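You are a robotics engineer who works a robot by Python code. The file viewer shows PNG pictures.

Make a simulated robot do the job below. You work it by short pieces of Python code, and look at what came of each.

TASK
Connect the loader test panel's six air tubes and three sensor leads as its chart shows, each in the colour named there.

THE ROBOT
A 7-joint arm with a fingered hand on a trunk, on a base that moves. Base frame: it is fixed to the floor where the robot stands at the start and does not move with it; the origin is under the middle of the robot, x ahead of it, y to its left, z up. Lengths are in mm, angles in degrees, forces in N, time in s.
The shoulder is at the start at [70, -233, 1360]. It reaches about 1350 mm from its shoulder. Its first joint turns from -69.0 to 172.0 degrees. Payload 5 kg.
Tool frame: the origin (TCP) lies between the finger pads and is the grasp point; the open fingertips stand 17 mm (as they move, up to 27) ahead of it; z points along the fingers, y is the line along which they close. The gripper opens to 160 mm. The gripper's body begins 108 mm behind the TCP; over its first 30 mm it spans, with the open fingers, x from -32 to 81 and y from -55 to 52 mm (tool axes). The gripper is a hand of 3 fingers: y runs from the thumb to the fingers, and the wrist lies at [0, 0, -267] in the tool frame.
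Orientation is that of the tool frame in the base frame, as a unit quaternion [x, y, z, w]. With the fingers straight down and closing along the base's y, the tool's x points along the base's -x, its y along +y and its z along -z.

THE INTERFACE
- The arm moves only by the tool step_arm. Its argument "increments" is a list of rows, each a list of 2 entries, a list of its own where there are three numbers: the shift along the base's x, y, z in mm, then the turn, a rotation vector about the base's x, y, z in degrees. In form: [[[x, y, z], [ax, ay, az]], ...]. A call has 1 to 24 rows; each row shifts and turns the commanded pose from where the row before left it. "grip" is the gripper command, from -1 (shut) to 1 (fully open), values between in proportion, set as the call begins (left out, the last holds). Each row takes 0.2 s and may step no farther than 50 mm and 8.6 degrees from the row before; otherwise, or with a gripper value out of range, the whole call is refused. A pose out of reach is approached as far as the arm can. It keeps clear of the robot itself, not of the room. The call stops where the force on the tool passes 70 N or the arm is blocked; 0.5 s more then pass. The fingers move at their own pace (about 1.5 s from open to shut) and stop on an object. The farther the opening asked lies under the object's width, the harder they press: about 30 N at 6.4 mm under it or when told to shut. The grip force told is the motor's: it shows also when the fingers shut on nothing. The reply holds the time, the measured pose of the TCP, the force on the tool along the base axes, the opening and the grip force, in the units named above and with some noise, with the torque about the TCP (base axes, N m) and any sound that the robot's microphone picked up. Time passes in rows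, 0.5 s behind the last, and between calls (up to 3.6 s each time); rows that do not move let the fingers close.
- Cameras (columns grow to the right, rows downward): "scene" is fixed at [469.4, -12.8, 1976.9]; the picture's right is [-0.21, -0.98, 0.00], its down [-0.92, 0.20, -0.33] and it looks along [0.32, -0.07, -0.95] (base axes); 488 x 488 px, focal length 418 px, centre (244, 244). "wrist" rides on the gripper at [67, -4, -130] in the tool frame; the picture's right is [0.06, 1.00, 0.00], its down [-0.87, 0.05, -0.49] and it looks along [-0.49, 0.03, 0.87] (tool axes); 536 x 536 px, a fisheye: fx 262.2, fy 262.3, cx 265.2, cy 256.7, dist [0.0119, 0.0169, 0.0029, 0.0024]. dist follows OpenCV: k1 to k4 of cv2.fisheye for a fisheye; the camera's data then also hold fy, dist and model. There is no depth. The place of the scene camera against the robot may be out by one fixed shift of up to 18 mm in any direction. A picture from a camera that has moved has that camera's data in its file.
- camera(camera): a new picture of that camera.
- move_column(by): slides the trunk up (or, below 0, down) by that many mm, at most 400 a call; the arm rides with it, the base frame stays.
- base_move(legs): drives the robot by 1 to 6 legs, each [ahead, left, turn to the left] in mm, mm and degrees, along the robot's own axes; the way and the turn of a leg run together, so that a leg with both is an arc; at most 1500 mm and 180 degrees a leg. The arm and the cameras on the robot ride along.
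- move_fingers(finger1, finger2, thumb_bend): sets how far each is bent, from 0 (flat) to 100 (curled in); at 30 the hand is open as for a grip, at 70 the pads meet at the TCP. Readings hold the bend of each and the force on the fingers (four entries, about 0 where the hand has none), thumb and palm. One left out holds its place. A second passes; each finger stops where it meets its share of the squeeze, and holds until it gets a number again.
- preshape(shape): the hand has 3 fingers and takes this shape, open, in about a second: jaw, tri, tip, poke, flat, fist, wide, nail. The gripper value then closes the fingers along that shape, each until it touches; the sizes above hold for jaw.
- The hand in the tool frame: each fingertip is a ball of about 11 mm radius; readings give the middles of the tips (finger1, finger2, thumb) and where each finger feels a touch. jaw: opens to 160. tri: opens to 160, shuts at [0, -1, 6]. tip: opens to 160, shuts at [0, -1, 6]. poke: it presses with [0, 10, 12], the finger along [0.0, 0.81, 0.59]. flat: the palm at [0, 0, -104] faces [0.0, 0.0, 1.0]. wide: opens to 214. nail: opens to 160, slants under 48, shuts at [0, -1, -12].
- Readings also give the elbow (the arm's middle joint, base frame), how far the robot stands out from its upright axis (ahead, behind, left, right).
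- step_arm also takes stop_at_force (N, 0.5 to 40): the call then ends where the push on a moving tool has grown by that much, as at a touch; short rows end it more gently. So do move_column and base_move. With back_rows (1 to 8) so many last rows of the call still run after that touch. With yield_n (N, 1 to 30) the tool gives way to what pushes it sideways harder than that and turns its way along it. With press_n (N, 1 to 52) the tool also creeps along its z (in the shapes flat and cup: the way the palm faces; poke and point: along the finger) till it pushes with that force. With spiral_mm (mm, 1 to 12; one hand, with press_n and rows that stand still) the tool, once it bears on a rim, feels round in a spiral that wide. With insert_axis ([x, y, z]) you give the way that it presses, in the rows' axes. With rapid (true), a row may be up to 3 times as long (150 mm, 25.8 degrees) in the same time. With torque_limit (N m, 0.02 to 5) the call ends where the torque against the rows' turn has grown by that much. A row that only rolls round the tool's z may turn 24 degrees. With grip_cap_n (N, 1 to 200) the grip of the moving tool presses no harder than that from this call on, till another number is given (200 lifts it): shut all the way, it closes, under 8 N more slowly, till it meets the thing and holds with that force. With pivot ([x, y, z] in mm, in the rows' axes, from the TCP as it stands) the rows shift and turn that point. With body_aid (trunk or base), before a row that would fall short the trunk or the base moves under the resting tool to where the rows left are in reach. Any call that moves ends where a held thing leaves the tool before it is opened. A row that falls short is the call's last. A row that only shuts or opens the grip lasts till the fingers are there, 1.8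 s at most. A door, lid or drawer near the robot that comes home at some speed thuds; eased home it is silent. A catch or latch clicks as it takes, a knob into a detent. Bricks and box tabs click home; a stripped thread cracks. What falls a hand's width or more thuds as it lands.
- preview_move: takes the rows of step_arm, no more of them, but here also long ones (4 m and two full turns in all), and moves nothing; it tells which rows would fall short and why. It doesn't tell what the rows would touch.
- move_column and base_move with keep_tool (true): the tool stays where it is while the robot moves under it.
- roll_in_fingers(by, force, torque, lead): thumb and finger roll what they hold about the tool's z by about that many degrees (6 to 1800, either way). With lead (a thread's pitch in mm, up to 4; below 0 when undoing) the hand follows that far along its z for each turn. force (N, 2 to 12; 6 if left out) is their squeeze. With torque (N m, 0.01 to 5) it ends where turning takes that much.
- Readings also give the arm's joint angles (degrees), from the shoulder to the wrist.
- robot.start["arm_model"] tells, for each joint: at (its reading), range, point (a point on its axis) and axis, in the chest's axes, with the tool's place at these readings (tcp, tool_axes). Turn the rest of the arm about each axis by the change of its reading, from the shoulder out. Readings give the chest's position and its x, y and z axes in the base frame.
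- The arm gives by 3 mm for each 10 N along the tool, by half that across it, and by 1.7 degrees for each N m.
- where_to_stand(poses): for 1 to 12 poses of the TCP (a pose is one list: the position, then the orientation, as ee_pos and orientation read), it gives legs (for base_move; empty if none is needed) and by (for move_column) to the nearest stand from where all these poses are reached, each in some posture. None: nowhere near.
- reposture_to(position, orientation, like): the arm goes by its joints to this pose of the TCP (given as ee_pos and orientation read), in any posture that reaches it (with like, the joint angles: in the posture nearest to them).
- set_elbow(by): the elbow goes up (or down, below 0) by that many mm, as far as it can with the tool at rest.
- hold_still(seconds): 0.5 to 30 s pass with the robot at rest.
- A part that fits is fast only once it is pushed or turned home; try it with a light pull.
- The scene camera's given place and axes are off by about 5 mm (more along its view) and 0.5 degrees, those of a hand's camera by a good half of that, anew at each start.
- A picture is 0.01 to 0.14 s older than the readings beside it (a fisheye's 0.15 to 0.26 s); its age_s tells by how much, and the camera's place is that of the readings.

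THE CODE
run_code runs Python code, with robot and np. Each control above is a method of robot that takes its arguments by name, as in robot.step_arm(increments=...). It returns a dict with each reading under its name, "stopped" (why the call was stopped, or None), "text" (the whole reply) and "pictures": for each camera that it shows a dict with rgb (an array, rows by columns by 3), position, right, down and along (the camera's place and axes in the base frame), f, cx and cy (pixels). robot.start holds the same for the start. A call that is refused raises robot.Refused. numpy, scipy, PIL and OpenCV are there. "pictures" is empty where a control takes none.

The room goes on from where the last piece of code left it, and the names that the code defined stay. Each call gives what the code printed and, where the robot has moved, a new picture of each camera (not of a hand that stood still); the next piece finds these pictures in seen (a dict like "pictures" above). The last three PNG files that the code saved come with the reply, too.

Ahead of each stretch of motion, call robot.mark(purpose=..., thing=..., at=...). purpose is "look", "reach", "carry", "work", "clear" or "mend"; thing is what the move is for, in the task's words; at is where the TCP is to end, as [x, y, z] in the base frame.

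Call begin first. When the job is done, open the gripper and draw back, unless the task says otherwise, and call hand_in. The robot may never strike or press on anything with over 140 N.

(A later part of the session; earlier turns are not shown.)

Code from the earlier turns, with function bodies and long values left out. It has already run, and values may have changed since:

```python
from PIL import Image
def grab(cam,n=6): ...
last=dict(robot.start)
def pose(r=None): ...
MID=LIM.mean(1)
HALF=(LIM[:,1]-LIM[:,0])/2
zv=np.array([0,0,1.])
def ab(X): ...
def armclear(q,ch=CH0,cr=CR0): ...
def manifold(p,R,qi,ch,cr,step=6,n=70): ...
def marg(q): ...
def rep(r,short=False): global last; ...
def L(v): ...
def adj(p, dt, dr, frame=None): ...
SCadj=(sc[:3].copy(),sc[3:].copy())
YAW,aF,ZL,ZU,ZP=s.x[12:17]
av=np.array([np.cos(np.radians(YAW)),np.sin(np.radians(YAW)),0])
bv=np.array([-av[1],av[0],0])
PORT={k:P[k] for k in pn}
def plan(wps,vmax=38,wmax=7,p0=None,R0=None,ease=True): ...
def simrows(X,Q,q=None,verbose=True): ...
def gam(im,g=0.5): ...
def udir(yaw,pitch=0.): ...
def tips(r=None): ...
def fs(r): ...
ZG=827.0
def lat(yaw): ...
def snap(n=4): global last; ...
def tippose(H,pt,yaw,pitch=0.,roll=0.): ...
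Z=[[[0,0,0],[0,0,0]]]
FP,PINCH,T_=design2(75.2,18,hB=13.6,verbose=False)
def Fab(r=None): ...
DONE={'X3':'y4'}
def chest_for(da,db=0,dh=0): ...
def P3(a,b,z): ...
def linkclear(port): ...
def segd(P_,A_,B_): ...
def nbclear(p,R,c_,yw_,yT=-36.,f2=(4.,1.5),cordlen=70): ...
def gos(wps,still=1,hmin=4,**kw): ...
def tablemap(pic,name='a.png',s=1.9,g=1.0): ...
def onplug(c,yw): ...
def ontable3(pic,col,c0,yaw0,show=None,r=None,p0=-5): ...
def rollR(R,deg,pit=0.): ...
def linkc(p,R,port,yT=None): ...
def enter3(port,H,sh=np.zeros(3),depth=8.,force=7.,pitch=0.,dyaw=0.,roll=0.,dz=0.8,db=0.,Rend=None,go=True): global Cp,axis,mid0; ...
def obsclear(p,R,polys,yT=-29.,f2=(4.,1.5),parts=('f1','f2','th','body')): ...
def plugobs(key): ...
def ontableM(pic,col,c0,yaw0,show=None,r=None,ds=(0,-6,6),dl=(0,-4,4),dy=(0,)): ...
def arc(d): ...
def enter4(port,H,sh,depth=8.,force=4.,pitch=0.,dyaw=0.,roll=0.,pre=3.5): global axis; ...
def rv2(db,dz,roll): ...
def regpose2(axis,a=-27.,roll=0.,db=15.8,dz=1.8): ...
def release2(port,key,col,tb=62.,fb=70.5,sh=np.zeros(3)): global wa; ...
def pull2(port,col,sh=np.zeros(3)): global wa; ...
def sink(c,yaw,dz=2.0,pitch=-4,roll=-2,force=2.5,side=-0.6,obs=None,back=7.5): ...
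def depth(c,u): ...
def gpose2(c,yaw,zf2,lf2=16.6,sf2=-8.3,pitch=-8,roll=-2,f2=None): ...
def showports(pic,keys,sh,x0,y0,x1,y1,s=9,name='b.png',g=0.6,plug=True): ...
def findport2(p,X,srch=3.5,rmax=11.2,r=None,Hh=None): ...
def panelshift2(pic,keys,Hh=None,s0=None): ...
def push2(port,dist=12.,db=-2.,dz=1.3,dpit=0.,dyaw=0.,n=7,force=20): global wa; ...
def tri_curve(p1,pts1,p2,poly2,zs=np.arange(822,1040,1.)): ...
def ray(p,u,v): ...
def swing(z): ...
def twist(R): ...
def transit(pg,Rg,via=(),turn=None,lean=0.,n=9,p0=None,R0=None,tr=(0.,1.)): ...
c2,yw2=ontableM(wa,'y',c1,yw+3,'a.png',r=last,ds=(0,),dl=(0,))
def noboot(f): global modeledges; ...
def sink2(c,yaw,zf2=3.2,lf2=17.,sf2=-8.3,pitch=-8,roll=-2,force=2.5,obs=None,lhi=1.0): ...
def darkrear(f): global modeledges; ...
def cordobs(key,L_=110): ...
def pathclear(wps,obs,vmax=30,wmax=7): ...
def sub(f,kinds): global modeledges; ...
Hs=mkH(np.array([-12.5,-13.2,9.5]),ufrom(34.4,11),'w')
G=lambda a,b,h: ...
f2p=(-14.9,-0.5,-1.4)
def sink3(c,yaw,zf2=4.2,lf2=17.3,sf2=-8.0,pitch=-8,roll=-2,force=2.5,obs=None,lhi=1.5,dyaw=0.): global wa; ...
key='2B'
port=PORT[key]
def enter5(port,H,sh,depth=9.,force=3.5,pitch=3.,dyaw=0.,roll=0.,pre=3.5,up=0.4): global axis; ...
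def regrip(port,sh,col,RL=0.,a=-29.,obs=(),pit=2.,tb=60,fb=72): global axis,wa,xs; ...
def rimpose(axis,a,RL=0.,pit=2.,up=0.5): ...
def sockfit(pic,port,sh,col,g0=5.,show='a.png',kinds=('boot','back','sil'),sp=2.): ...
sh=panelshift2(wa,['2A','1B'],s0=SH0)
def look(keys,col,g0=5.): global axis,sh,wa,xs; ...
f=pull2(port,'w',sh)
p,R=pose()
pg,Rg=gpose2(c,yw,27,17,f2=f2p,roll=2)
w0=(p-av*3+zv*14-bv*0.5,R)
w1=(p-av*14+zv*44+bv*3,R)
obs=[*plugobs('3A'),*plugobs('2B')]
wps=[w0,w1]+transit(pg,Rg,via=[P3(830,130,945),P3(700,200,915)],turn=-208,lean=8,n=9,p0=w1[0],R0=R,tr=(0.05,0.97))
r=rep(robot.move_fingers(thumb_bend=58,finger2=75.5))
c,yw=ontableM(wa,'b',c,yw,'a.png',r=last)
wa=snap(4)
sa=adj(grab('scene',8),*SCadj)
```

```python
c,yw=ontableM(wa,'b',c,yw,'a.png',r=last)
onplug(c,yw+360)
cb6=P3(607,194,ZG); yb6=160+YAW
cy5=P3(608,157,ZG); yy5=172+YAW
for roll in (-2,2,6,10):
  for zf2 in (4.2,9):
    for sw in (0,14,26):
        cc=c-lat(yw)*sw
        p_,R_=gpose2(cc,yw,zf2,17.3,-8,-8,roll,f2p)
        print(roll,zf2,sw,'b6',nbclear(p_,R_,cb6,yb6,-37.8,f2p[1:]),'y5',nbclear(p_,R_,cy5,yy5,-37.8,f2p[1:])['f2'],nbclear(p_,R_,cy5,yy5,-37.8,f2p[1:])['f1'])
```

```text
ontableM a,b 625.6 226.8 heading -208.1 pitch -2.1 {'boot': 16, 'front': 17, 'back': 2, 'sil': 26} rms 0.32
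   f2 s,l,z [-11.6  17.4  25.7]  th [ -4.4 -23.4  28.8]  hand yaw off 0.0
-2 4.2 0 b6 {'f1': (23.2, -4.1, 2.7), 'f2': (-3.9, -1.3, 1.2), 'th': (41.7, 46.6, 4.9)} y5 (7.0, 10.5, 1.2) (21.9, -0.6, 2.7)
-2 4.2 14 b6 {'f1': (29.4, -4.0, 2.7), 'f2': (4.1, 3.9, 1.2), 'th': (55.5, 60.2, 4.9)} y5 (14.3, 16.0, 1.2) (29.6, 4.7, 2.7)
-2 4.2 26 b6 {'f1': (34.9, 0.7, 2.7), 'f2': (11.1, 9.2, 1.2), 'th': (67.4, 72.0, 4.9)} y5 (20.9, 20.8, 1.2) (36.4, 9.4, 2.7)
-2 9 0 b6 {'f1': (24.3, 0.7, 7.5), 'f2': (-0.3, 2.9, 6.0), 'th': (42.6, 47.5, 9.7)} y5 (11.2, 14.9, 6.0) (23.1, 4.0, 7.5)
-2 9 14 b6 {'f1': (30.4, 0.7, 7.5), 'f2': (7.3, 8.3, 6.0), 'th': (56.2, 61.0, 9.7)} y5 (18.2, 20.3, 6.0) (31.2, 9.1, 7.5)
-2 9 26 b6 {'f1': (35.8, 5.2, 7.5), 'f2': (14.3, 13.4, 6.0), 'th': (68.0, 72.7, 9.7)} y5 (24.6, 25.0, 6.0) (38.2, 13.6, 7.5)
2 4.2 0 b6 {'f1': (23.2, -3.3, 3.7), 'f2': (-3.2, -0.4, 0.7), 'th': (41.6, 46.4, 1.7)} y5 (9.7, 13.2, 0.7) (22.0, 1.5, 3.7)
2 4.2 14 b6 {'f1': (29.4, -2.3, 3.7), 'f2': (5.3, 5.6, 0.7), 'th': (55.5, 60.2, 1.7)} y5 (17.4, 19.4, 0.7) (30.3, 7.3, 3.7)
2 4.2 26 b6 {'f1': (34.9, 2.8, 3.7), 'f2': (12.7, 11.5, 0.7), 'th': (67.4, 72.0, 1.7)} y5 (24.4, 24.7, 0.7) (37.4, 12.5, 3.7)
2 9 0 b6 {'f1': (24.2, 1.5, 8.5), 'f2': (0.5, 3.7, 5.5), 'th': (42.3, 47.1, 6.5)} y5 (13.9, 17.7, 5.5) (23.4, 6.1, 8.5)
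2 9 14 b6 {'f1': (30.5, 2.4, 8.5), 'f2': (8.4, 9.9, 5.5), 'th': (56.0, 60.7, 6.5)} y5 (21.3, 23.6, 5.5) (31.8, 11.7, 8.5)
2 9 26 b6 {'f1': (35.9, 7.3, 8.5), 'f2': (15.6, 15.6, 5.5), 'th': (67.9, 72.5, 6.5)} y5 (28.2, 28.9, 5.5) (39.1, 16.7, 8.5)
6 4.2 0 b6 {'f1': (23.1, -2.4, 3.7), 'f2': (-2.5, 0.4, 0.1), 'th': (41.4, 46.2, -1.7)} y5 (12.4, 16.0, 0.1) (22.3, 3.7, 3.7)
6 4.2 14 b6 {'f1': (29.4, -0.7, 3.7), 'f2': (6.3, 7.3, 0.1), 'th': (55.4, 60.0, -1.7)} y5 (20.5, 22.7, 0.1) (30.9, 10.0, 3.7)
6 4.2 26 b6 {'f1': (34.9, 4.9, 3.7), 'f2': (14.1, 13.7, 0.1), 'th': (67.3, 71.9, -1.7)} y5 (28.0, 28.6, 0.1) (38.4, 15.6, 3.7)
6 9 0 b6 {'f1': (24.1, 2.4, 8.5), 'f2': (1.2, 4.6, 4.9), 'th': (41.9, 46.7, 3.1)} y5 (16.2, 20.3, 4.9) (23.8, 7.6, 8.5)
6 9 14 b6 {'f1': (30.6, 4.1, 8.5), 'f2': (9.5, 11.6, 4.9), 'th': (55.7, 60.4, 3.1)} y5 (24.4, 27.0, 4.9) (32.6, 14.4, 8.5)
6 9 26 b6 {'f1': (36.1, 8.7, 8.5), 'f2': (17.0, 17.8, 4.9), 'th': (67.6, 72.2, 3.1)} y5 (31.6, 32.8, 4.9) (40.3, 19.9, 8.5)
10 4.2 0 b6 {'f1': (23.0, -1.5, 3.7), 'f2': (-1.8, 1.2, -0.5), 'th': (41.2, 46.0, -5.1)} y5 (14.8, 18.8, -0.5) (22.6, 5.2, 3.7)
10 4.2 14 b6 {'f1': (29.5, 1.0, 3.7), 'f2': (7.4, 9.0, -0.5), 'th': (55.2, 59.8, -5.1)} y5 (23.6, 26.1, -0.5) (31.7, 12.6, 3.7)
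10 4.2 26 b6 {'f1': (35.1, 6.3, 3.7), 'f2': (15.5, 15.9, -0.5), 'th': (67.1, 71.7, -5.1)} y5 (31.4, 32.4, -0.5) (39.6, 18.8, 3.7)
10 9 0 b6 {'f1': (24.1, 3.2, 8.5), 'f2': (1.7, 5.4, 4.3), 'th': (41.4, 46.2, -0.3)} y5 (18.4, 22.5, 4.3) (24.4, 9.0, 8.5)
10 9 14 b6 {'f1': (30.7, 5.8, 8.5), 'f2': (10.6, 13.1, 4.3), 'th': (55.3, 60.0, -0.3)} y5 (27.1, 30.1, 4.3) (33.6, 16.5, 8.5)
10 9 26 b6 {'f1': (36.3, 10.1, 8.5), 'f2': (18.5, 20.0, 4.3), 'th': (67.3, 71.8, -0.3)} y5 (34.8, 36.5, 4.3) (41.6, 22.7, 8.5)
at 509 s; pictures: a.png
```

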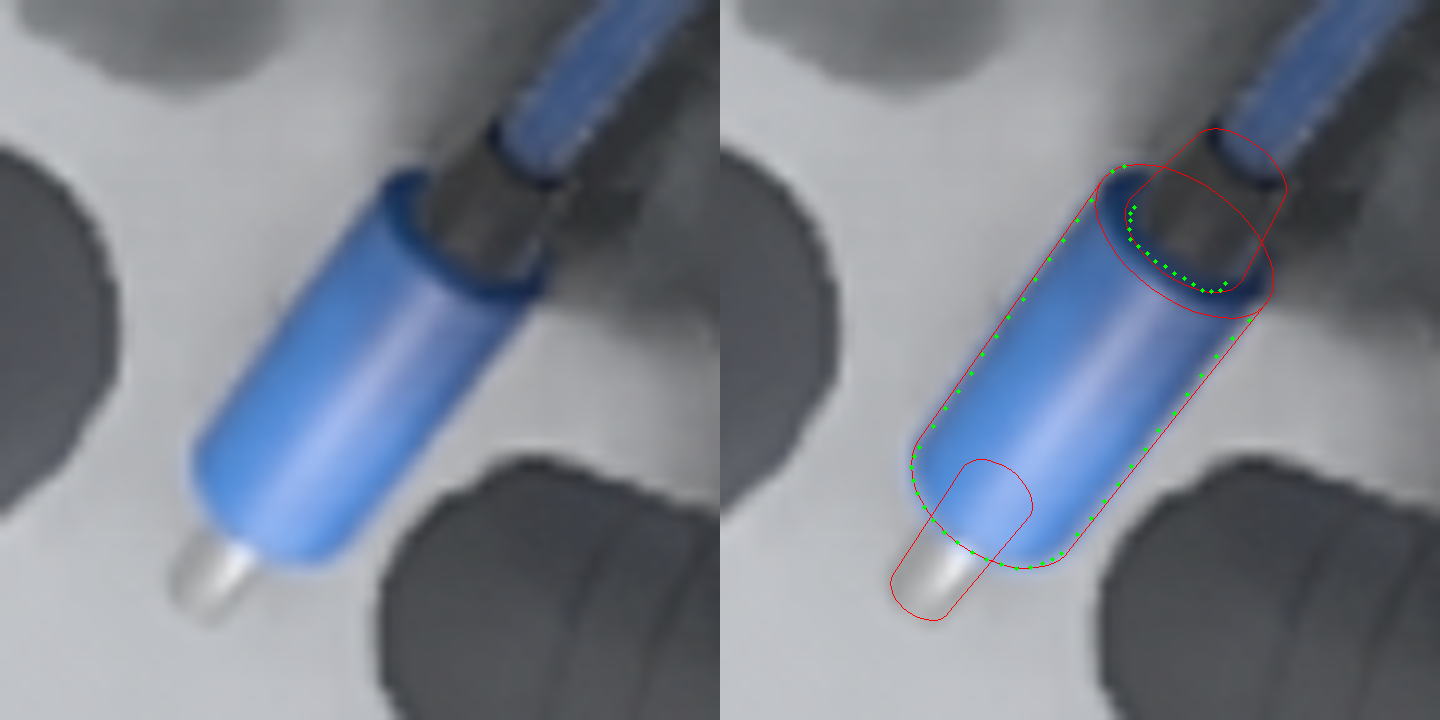

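```python
l_=lat(yw); kw=dict(sf2=-8.,pitch=-8,f2=f2p)
wps=[gpose2(c,yw,16,18.5,roll=4,**kw),gpose2(c,yw,8.5,17,roll=4,**kw),gpose2(c-l_*9,yw-3,6,16.8,roll=2,**kw),gpose2(c-l_*27-udir(yw)*2.5,yw-10,5.0,17,roll=-1.5,**kw)]
rows,X,Q=plan(wps,vmax=5.5,wmax=3,ease=False); simrows(X,Q)
for x_,q in zip(X,Q): print(nbclear(x_,q.as_matrix(),cb6,yb6,-37.8,f2p[1:]))
t=robot.preview_move(increments=rows)['text']; print(t)
assert t.startswith('every row')
r=rep(robot.step_arm(increments=rows+Z*2,stop_at_force=3)); fs(r); Fab(r)
wa=snap(3)
c2,yw2=ontableM(wa,'b',c-l_*27-udir(yw)*2.5,yw-10,'a.png',r=last,dy=(0,-10,10))
onplug(c2,yw2+360)
Image.fromarray(gam(wa['rgb'],0.8)).resize((1072,1072),Image.LANCZOS).save('b.png')
```

```text
sim end q [ 21. -16. -13.  77.  64. -97.  60.] min margin 7 min clear 97 rows 8
{'f1': (34.5, 19.4, 26.2), 'f2': (16.1, 20.0, 23.4), 'th': (48.3, 52.9, 24.5)}
{'f1': (29.8, 14.5, 21.2), 'f2': (10.8, 15.0, 18.2), 'th': (44.9, 49.7, 18.6)}
{'f1': (26.4, 9.5, 16.2), 'f2': (6.2, 10.4, 12.9), 'th': (42.6, 47.5, 12.6)}
{'f1': (24.4, 3.7, 10.2), 'f2': (1.9, 5.5, 6.9), 'th': (41.9, 46.7, 6.5)}
{'f1': (24.3, 0.5, 6.9), 'f2': (0.4, 3.7, 3.7), 'th': (44.0, 48.8, 3.8)}
{'f1': (25.4, -1.1, 5.5), 'f2': (2.2, 4.8, 2.5), 'th': (50.3, 54.9, 3.5)}
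{'f1': (26.2, -1.7, 5.1), 'f2': (4.1, 6.0, 2.2), 'th': (56.1, 60.6, 4.0)}
{'f1': (26.8, -2.4, 4.5), 'f2': (6.0, 7.8, 2.1), 'th': (62.0, 66.3, 4.7)}
{'f1': (27.2, -1.6, 3.7), 'f2': (7.6, 9.0, 2.0), 'th': (67.9, 71.9, 5.3)}
would fall short: row 7, 8 (row 7: the arm would meet the robot's body; short by 5.0 mm and 3.0 degrees; another posture of the arm reaches the last pose; with body_aid the robot looks for a place from which the rows are in reach)
fingertips at the last pose, as now bent (base frame): [[688.0, 110.0, 833.0], [664.0, 135.0, 832.0], [688.0, 168.0, 836.0]]
Traceback (most recent call last):
  File "code337", line 6, in <module>
    assert t.startswith('every row')
           ~~~~~~~~~~~~^^^^^^^^^^^^^
AssertionError
at 509 s; pictures: scene, wrist
```

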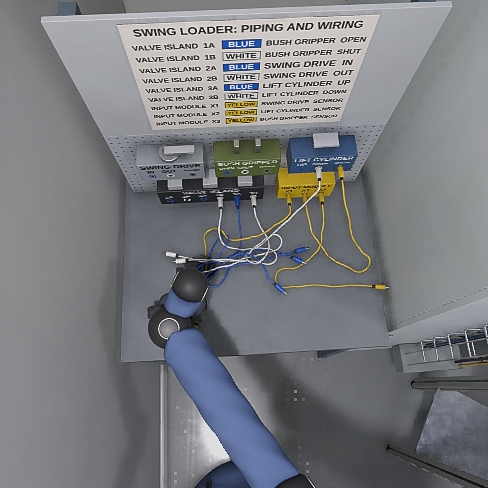

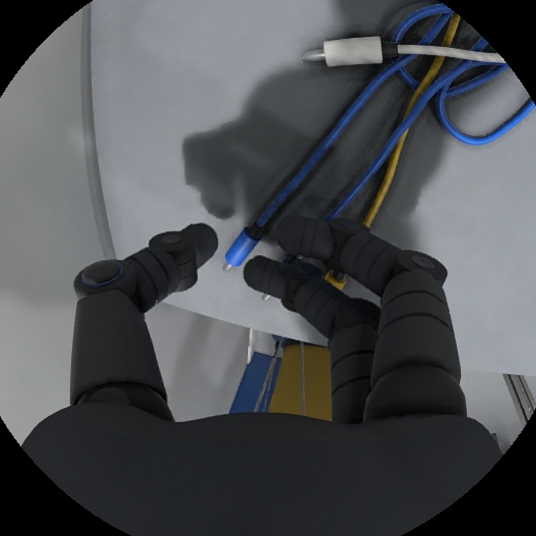

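```python
for sw,dy,pit,rl in [(27,-10,-8,-1.5),(27,-5,-8,-1.5),(22,-8,-8,-1.5),(22,-8,-8,-2),(18,-6,-8,-2),(27,-10,-12,-2),(27,-10,-4,-2),(22,-12,-8,-2),(14,-6,-8,-2),(0,0,-8,-2)]:
    kw=dict(sf2=-8.,pitch=pit,f2=f2p)
    wps=[gpose2(c,yw,16,18.5,roll=4,**kw),gpose2(c,yw,8.5,17,roll=4,**kw),gpose2(c-l_*sw/3,yw+dy/3,6,16.8,roll=2,**kw),gpose2(c-l_*sw-udir(yw)*2.5,yw+dy,4.2,17,roll=rl,**kw)]
    rows,X,Q=plan(wps,vmax=5.5,wmax=3,ease=False)
    print(sw,dy,pit,rl,len(rows),robot.preview_move(increments=rows)['text'].split('\n')[0][:150])
```

```text
27 -10 -8 -1.5 8 would fall short: row 5, 8 (row 5: the arm would meet the robot's body; short by 6.0 mm and 2.0 degrees; another posture of the arm reaches the last p
27 -5 -8 -1.5 9 would fall short: row 7, 8, 9 (row 7: the arm would meet the robot's body; short by 4.0 mm and 1.0 degrees; another posture of the arm reaches the las
22 -8 -8 -1.5 8 would fall short: row 7, 8 (row 7: the arm would meet the robot's body; short by 5.0 mm and 2.0 degrees; another posture of the arm reaches the last p
22 -8 -8 -2 8 would fall short: row 7, 8 (row 7: the arm would meet the robot's body; short by 5.0 mm and 2.0 degrees; another posture of the arm reaches the last p
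18 -6 -8 -2 7 would fall short: row 5, 6, 7 (row 5: the arm would meet the robot's body; short by 6.0 mm and 2.0 degrees; another posture of the arm reaches the las
27 -10 -12 -2 8 would fall short: row 5, 6, 7, 8 (row 5: the arm would meet the robot's body; short by 6.0 mm and 2.0 degrees; another posture of the arm reaches the 
27 -10 -4 -2 9 would fall short: row 7, 8, 9 (row 7: the arm would meet the robot's body; short by 5.0 mm and 2.0 degrees; another posture of the arm reaches the las
22 -12 -8 -2 8 would fall short: row 5, 8 (row 5: the arm would meet the robot's body; short by 6.0 mm and 3.0 degrees; another posture of the arm reaches the last p
14 -6 -8 -2 7 would fall short: row 5, 6, 7 (row 5: the arm would meet the robot's body; short by 4.0 mm and 2.0 degrees; another posture of the arm reaches the las
0 0 -8 -2 6 every row is in reach
at 509 s; pictures: scene, wrist
```

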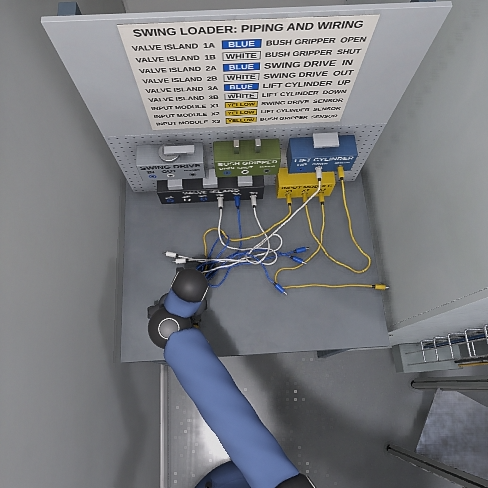

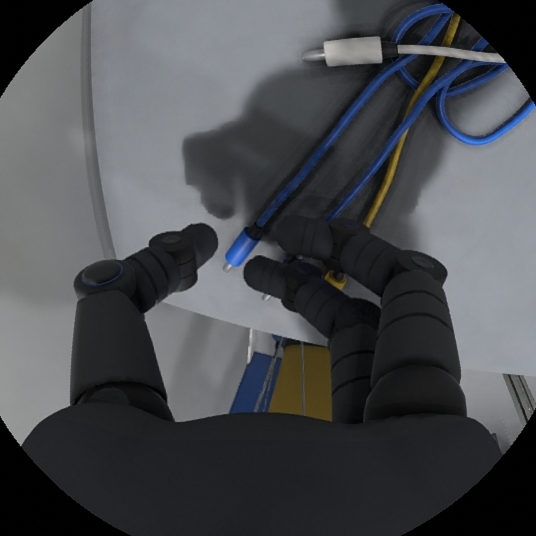

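```python
print(MID,HALF)
Hn=Hs
poses={'b5':gpose2(c-l_*27,yw-10,4.2,17.3,-8,-8,-2,f2p),'b5h':gpose2(c,yw,9,17.3,-8,-8,4,f2p)}
for k in ['2A','1A','Sin','Gshut']: poses[k]=tippose(Hn,PORT[k],YAW,3,0)
poses['w4']=gpose2(P3(832,228,ZG),72+YAW,4.2,17.3,-8,-8,-2,f2p)
poses['b2']=gpose2(P3(791,-137,ZG),-115+YAW,4.2,17.3,-8,-8,-2,f2p)
poses['b6']=gpose2(P3(607,194,ZG),160+YAW,4.2,17.3,-8,-8,-2,f2p)
def stand2(poses,opts):
    for da,db,dh in opts:
        ch,cr=chest_for(da,db,dh); print((da,db,dh))
        for nm_,(p_,R_) in poses.items():
            yw_=np.degrees(np.arctan2((R_@FP)[1,0],(R_@FP)[0,0]))
            ms=manifold(p_,R_,[30,14,-10,65,0,-95,np.clip(-105-0.9*(yw_ if yw_<120 else yw_-360),-170,170)],ch,cr)
            ms=[q for q in ms if abs(q[2])<70 and q[5]<0]
            if ms:
                q=max(ms,key=lambda q:min(marg(q),armclear(q,ch,cr)/3,(q[1]+12)*1.0)); print('    ',nm_,q.round(0).astype(int).tolist(),round(marg(q)),round(armclear(q,ch,cr)))
            else: print('    ',nm_,None)
stand2(poses,[(0,0,0),(-30,0,10),(-50,0,15),(-40,0,0)])
```

```text
[52. 62.  0. 73.  0.  0.  0.] [118.  85. 147.  71.  84. 115. 172.]
(0, 0, 0)
     b5 [24, -16, -15, 73, 84, -97, 42] 0 78
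     b5h [25, -7, -27, 74, 73, -109, 53] 6 97
     2A [60, 2, -51, 32, -61, -60, -27] 23 48
     1A [57, -7, -36, 28, -33, -73, -56] 16 38
     Sin [66, -8, -34, 29, -66, -77, -26] 15 16
     Gshut [42, 4, -18, 70, 3, -100, -107] 15 49
     w4 [55, 12, -69, 59, -60, -41, -70] 24 125
     b2 [49, 5, 18, 28, -77, -106, 67] 7 27
     b6 [21, -7, -21, 79, 71, -109, 41] 6 143
(-30, 0, 10)
     b5 [24, -9, -8, 76, 81, -100, 46] 3 82
     b5h [21, -4, -12, 80, 55, -107, 65] 8 114
     2A [42, 5, -17, 52, 2, -85, -98] 28 48
     1A [49, 1, -22, 40, -5, -81, -86] 24 38
     Sin [53, 1, -16, 50, -32, -95, -65] 20 16
     Gshut [40, 12, -9, 72, 3, -100, -108] 15 49
     w4 [39, 15, -31, 63, -58, -62, -94] 26 125
     b2 [35, 11, 10, 55, 3, -108, -4] 7 27
     b6 [18, -5, -6, 84, 58, -108, 49] 7 154
(-50, 0, 15)
     b5 [23, -7, -2, 77, 77, -101, 49] 7 84
     b5h [21, -3, -3, 81, 47, -106, 71] 9 122
     2A [54, 17, -34, 39, -60, -67, -31] 24 48
     1A [48, 4, -18, 41, 4, -81, -95] 27 38
     Sin [53, 5, -12, 50, -36, -95, -61] 20 16
     Gshut [38, 15, -4, 72, 3, -100, -109] 15 49
     w4 [35, 15, -19, 64, -55, -67, -102] 29 125
     b2 [34, 14, 14, 54, 3, -108, -5] 7 27
     b6 [18, -4, 1, 85, 54, -107, 51] 8 156
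(-40, 0, 0)
     b5 [52, 17, -67, 70, -69, -25, -129] 15 154
     b5h [30, -10, -24, 65, 80, -107, 43] 4 85
     2A [58, -1, -36, 27, -37, -69, -57] 22 48
     1A None
     Sin [64, -9, -28, 28, -38, -82, -56] 14 16
     Gshut [54, 4, -11, 49, -67, -92, -45] 17 48
     w4 [57, 9, -69, 51, -57, -38, -75] 27 125
     b2 [44, 4, 1, 42, 3, -103, -3] 12 27
     b6 [26, -8, -19, 71, 78, -109, 32] 6 134
at 509 s; pictures: none, as the robot has not moved
```

```python
poses['Lup']=tippose(Hn,PORT['Lup'],YAW,3,0); poses['b3']=gpose2(P3(712,-82,ZG),-138+YAW,4.2,17.3,-8,-8,-2,f2p)
poses['y3']=gpose2(P3(696,-345,ZG),-90+YAW,4.2,17.3,-8,-8,-2,f2p)
poses['y5']=gpose2(P3(608,157,ZG),172+YAW,4.2,17.3,-8,-8,-2,f2p)
stand2(poses,[(-50,0,20),(-75,0,22),(-90,0,28)])
```

```text
(-50, 0, 20)
     b5 [21, -3, 1, 81, 74, -102, 52] 10 88
     b5h [18, -2, 4, 85, 38, -106, 77] 9 131
     2A [38, 13, -8, 57, 3, -86, -100] 29 48
     1A [44, 9, -14, 47, 5, -84, -96] 31 38
     Sin [51, 9, -5, 53, -45, -97, -55] 18 16
     Gshut [35, 19, 1, 75, 4, -101, -110] 14 49
     w4 [30, 16, -9, 68, -54, -71, -107] 30 125
     b2 [31, 17, 19, 57, 4, -110, -7] 5 27
     b6 [16, -3, 8, 89, 46, -107, 56] 8 164
     Lup [30, 22, 12, 78, 1, -101, -118] 14 49
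     b3 [24, 9, 27, 72, 1, -115, 17] 0 101
     y3 [13, 21, 28, 77, 2, -112, -38] 3 59
     y5 [16, -6, 18, 89, 22, -109, 59] 6 169
(-75, 0, 22)
     b5 [23, -3, 6, 79, 74, -101, 50] 10 86
     b5h [20, -2, 9, 84, 34, -105, 79] 10 134
     2A [51, 24, -27, 40, -60, -67, -33] 24 48
     1A [46, 10, -12, 43, 4, -81, -97] 33 38
     Sin [51, 12, -6, 51, -37, -95, -63] 20 16
     Gshut [36, 20, 3, 72, 3, -100, -111] 15 49
     w4 [31, 18, -8, 65, -53, -69, -108] 31 125
     b2 [44, 24, 36, 28, -76, -106, 63] 8 27
     b6 [17, -3, 13, 87, 41, -106, 58] 9 167
     Lup [31, 24, 14, 75, 1, -99, -119] 16 48
     b3 [26, 11, 29, 69, 1, -114, 17] 1 101
     y3 [14, 23, 29, 73, 2, -110, -38] 5 59
     y5 [18, -5, 23, 87, 17, -108, 62] 7 169
(-90, 0, 28)
     b5 [22, 0, 12, 81, 70, -102, 53] 13 88
     b5h [19, -2, 20, 86, 21, -105, 86] 10 146
     2A [37, 19, 0, 54, 3, -85, -102] 30 48
     1A [44, 15, -6, 45, 5, -82, -98] 33 38
     Sin [50, 17, 0, 51, -45, -96, -56] 19 16
     Gshut [33, 24, 9, 73, 4, -100, -112] 15 49
     w4 [27, 20, 2, 67, -51, -72, -113] 33 125
     b2 [41, 29, 42, 29, -76, -107, 61] 8 27
     b6 [17, -3, 23, 89, 33, -106, 63] 9 169
     Lup [28, 27, 21, 75, 2, -99, -121] 16 49
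     b3 [24, 14, 37, 69, -3, -114, 18] 1 101
     y3 [11, 25, 36, 73, 4, -110, -41] 5 59
     y5 [19, -5, 35, 88, 4, -109, 69] 6 169
at 509 s; pictures: none, as the robot has not moved
```

```python
robot.mark(purpose='reach',thing='blue air tube for valve island 2A',at=L(poses['b5'][0]))
t0_=last['clock']
r=rep(robot.base_move(legs=[[-72.,20.,22.]],keep_tool=True)); print(r['robot x, y, heading'],r['clock']-t0_,r['stands out'])
wa=snap(3); c,yw=ontableM(wa,'b',c,yw,'a.png',r=last); onplug(c,yw+360)
l_=lat(yw); kw=dict(sf2=-8.,pitch=-8,f2=f2p)
wps=[gpose2(c,yw,16,18.5,roll=4,**kw),gpose2(c,yw,8.5,17,roll=4,**kw),gpose2(c-l_*9,yw-3,6,16.8,roll=2,**kw),gpose2(c-l_*27-udir(yw)*2.5,yw-10,5.0,17,roll=-1.5,**kw)]
rows,X,Q=plan(wps,vmax=5.5,wmax=3,ease=False); simrows(X,Q)
print(robot.preview_move(increments=rows)['text'])
```

```text
ee_pos [666.1, 110.3, 850.8] | contact_force [-1.1, 0.2, 0.6] | moment [0.01, -0.02, 0.02] | opening 43.5 | grip_force 0.0 | joint angles [22.0, 4.4, -3.6, 81.6, 65.1, -111.6, 57.6] | elbow [223.0, -71.6, 1038.4]  
[-175.0, 66.7, 22.3] 3.699999999999932 [873.0, 280.0, 280.0, 402.0]
ontableM a,b 625.8 225.3 heading -208.6 pitch -2.5 {'boot': 16, 'front': 17, 'back': 1, 'sil': 26} rms 0.36
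   f2 s,l,z [-12.   16.9  25.5]  th [ -4.4 -23.9  28.5]  hand yaw off 0.7
sim end q [  23.   -3.    6.   79.   70. -101.   55.] min margin 4 min clear 91 rows 8
every row is in reach
fingertips at the last pose, as now bent (base frame): [[687.0, 108.0, 834.0], [663.0, 134.0, 832.0], [688.0, 167.0, 837.0]]
at 513 s; pictures: scene, wrist, a.png
```

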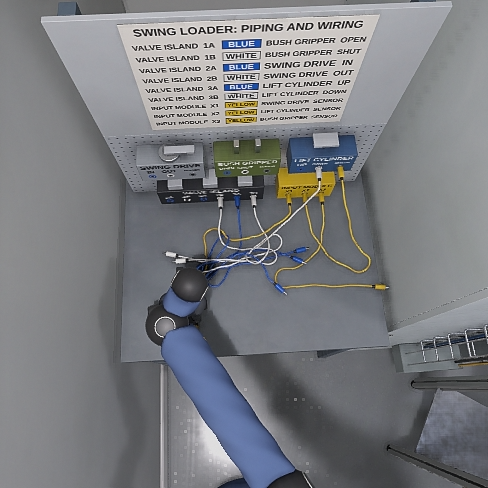

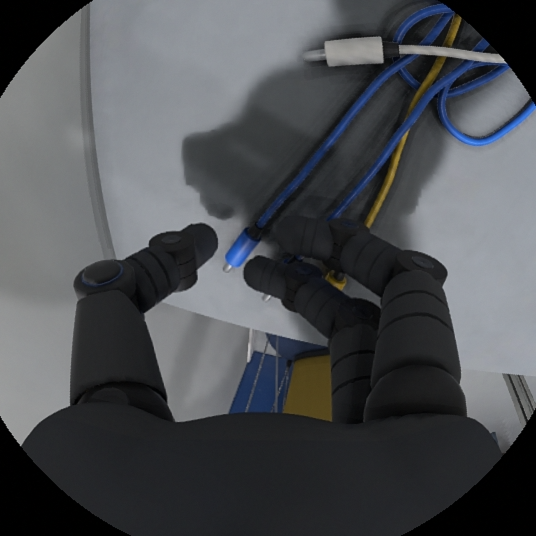

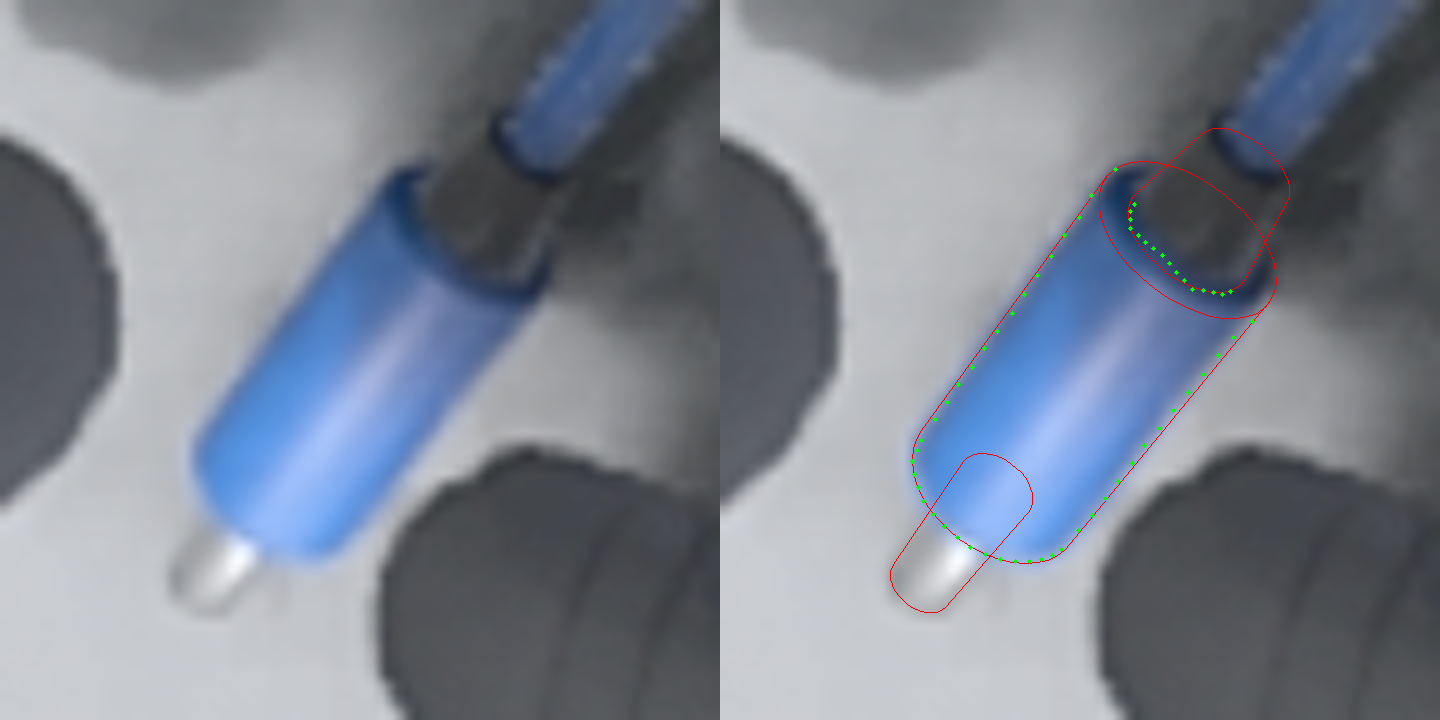

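```python
r=rep(robot.step_arm(increments=rows+Z*2,stop_at_force=3)); fs(r); Fab(r)
wa=snap(3)
c2,yw2=ontableM(wa,'b',c-l_*27-udir(yw)*2.5,yw-10,'a.png',r=last,dy=(0,-10,10))
onplug(c2,yw2+360)
Image.fromarray(gam(wa['rgb'],0.8)).resize((1072,1072),Image.LANCZOS).save('b.png')
```

```text
ee_pos [663.9, 111.4, 834.5] | contact_force [0.3, 0.5, 1.7] | moment [-0.04, 0.04, -0.01] | opening 43.4 | grip_force 0.8 | joint angles [22.0, 3.6, -3.5, 79.8, 65.7, -109.8, 58.4] | elbow [213.7, -64.6, 1033.5] | STOP stopped in row 5: the force on the tool changed by as much as was asked; the commanded pose now lies on the row's line, as far along as the tool got
     ['touch: [-, [-20.0, 21.3, -0.3], -]', "joints allow a turn about the tool's z of: [120.0, -200.0]", "stopped in row 5: the force on the tool changed by as much as was asked; the commanded pose now lies on the row's line, as far along as the tool got"]
   tips [[14.9, 17.6, -8.6], [-14.5, 3.6, 2.1], [-0.2, -37.8, 5.0]] [71.0, 73.0, 57.0] ff [0.1, 2.3, 0.1, 0.0, 0.0, 0.1] dist 43.9
   F mean a,b,z [0.2 0.5 1.7] now [0.2 0.5 1.7]
ontableM a,b 629.3 235.2 heading -183.8 pitch -22.5 {'boot': 9, 'front': 17, 'back': 0, 'sil': 7} rms 0.64
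   f2 s,l,z [ 2.2 29.3  5.4]  th [ -9.1 -12.8  10.7]  hand yaw off -25.5
at 515 s; pictures: scene, wrist, a.png, b.png
```

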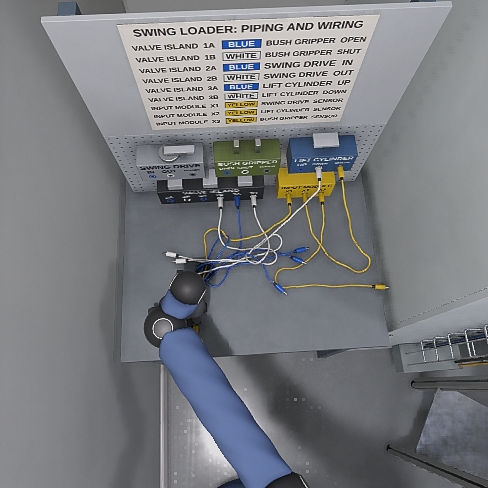

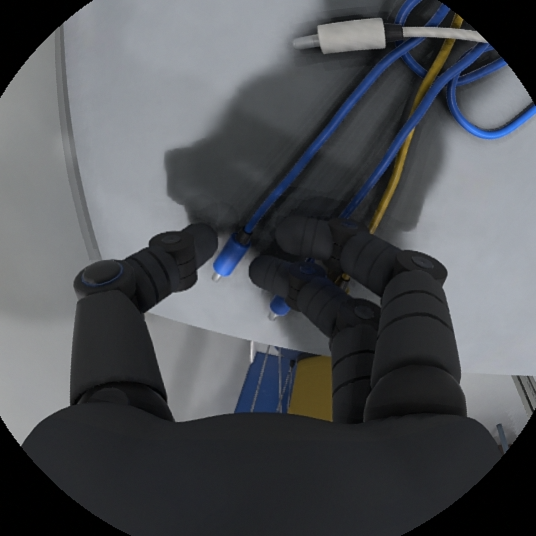

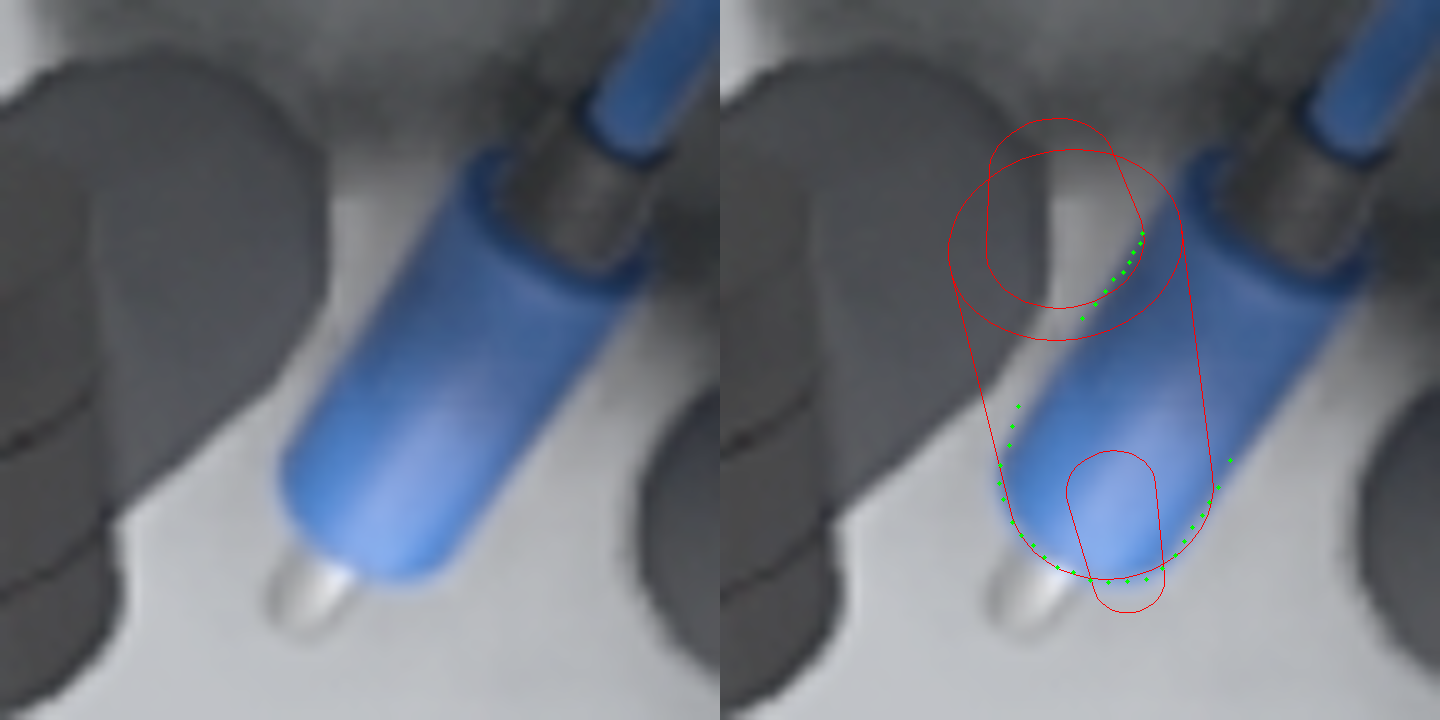

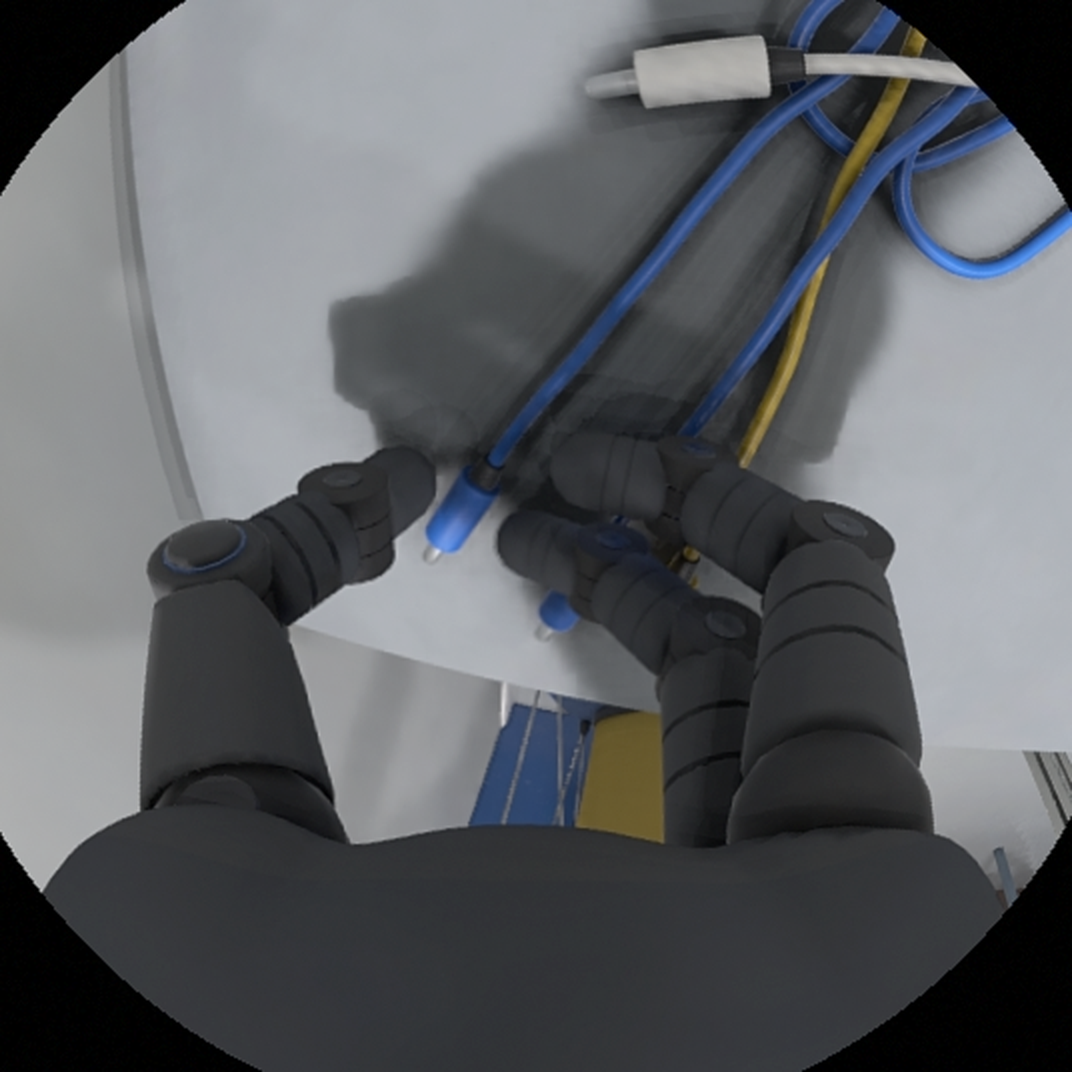

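```python
c2,yw2=ontableM(wa,'b',c,yw,'a.png',r=last)
onplug(c2,yw2+360)
p,R=pose(); w_=p+R@np.array([-20,21.3,-0.3]); print('touch',ab(w_),w_[2]); 
for k,t in zip(['f1','f2','th'],tips()): print(k,np.round(ab(t),1),t[2].round(1))
tablemap(wa,'b.png')
```

```text
ontableM a,b 627.5 231.0 heading -207.8 pitch -1.6 {'boot': 16, 'front': 17, 'back': 1, 'sil': 26} rms 0.31
   f2 s,l,z [-9.6 23.1  5.4]  th [ -2.7 -19.9  10.7]  hand yaw off -1.5
touch (np.float64(619.916048138232), np.float64(188.21655131440986)) 831.2701723312816
f1 [655.4 190.6] 837.3
f2 [625.2 206.1] 832.4
th [639.2 247.4] 837.7
at 515 s; pictures: a.png, b.png
```

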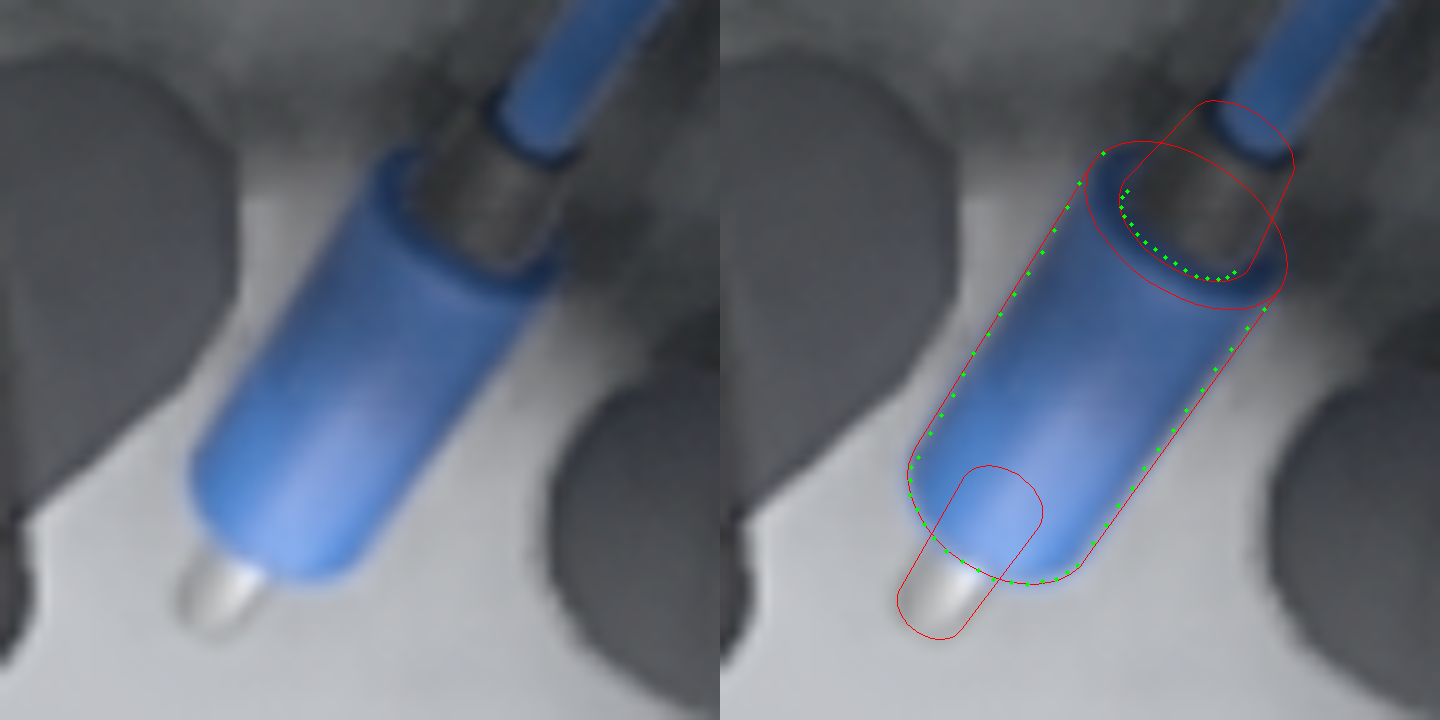

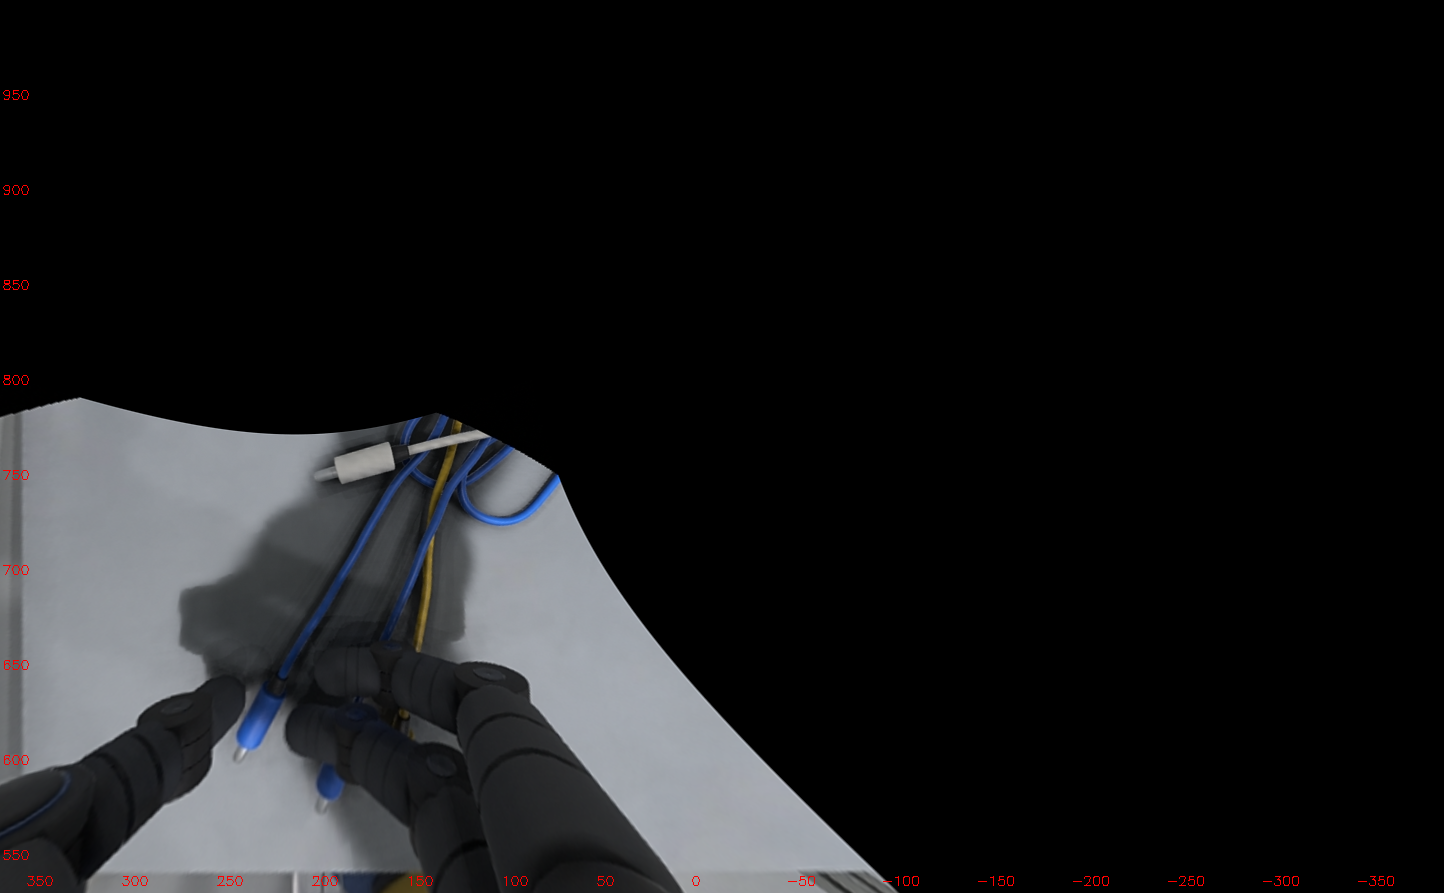

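```python
c,yw=c2,yw2; l_=lat(yw); kw=dict(sf2=-8.,pitch=-8,f2=f2p)
wps=[gpose2(c,yw-1,9,18.5,roll=4,**kw),gpose2(c-l_*7,yw-3,7.2,16.5,roll=3,**kw),gpose2(c-l_*24-udir(yw)*2.5,yw-9,5.4,17,roll=-1.5,**kw)]
rows,X,Q=plan(wps,vmax=5.5,wmax=3,ease=False); simrows(X,Q)
p,R=pose(); print(np.round([(p+R@np.array(f2p)-c)@udir(yw),(p+R@np.array(f2p)-c)@l_,(p+R@np.array(f2p)-c)[2]],1),rows[:2])
t=robot.preview_move(increments=rows)['text']; assert t.startswith('every row'),t
r=rep(robot.step_arm(increments=rows+Z*2,stop_at_force=4)); fs(r); Fab(r)
wa=snap(3)
c2,yw2=ontableM(wa,'b',c-l_*24-udir(yw)*2.5,yw-9,'a.png',r=last,dy=(0,-10,10))
onplug(c2,yw2+360)
Image.fromarray(gam(wa['rgb'],0.8)).resize((1072,1072),Image.LANCZOS).save('b.png')
```

```text
sim end q [  23.   -3.    6.   79.   69. -101.   54.] min margin 6 min clear 89 rows 5
[-8.  20.3  9.8] [[[2.251783136106269, 4.199315323914604, -1.5720683085397695], [-0.30301687949945677, -0.12535114257867094, -0.28837290631766144]], [[2.952254874573214, 4.0913813975448505, -0.8543963735237412], [0.4680648302362056, -0.3562259904750749, -1.1052209975626504]]]
ee_pos [676.5, 130.1, 828.8] | contact_force [-1.3, -0.7, 3.3] | moment [-0.13, 0.02, -0.03] | opening 43.4 | grip_force 0.3 | joint angles [22.6, -3.0, 4.6, 79.7, 69.1, -100.9, 54.9] | elbow [199.3, -3.5, 1039.1]  
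     ['mean force: [-0.13, -1.06, 2.67]', "joints allow a turn about the tool's z of: [120.0, -110.0]"]
   tips [[14.7, 16.0, -9.8], [-15.3, 0.1, -2.0], [-0.2, -37.8, 5.0]] [72.0, 75.0, 57.0] ff [0.1, 0.1, 0.0, 0.1, 0.0, 0.1] dist 41.4
   F mean a,b,z [ 0.  -1.1  2.7] now [-1.2 -0.9  3.3]
ontableM a,b 640.4 247.2 heading -218.4 pitch -1.9 {'boot': 16, 'front': 17, 'back': 1, 'sil': 26} rms 0.33
   f2 s,l,z [-7.6 17.   4.3]  th [  0.4 -23.4   8. ]  hand yaw off 1.6
at 517 s; pictures: scene, wrist, a.png, b.png
```

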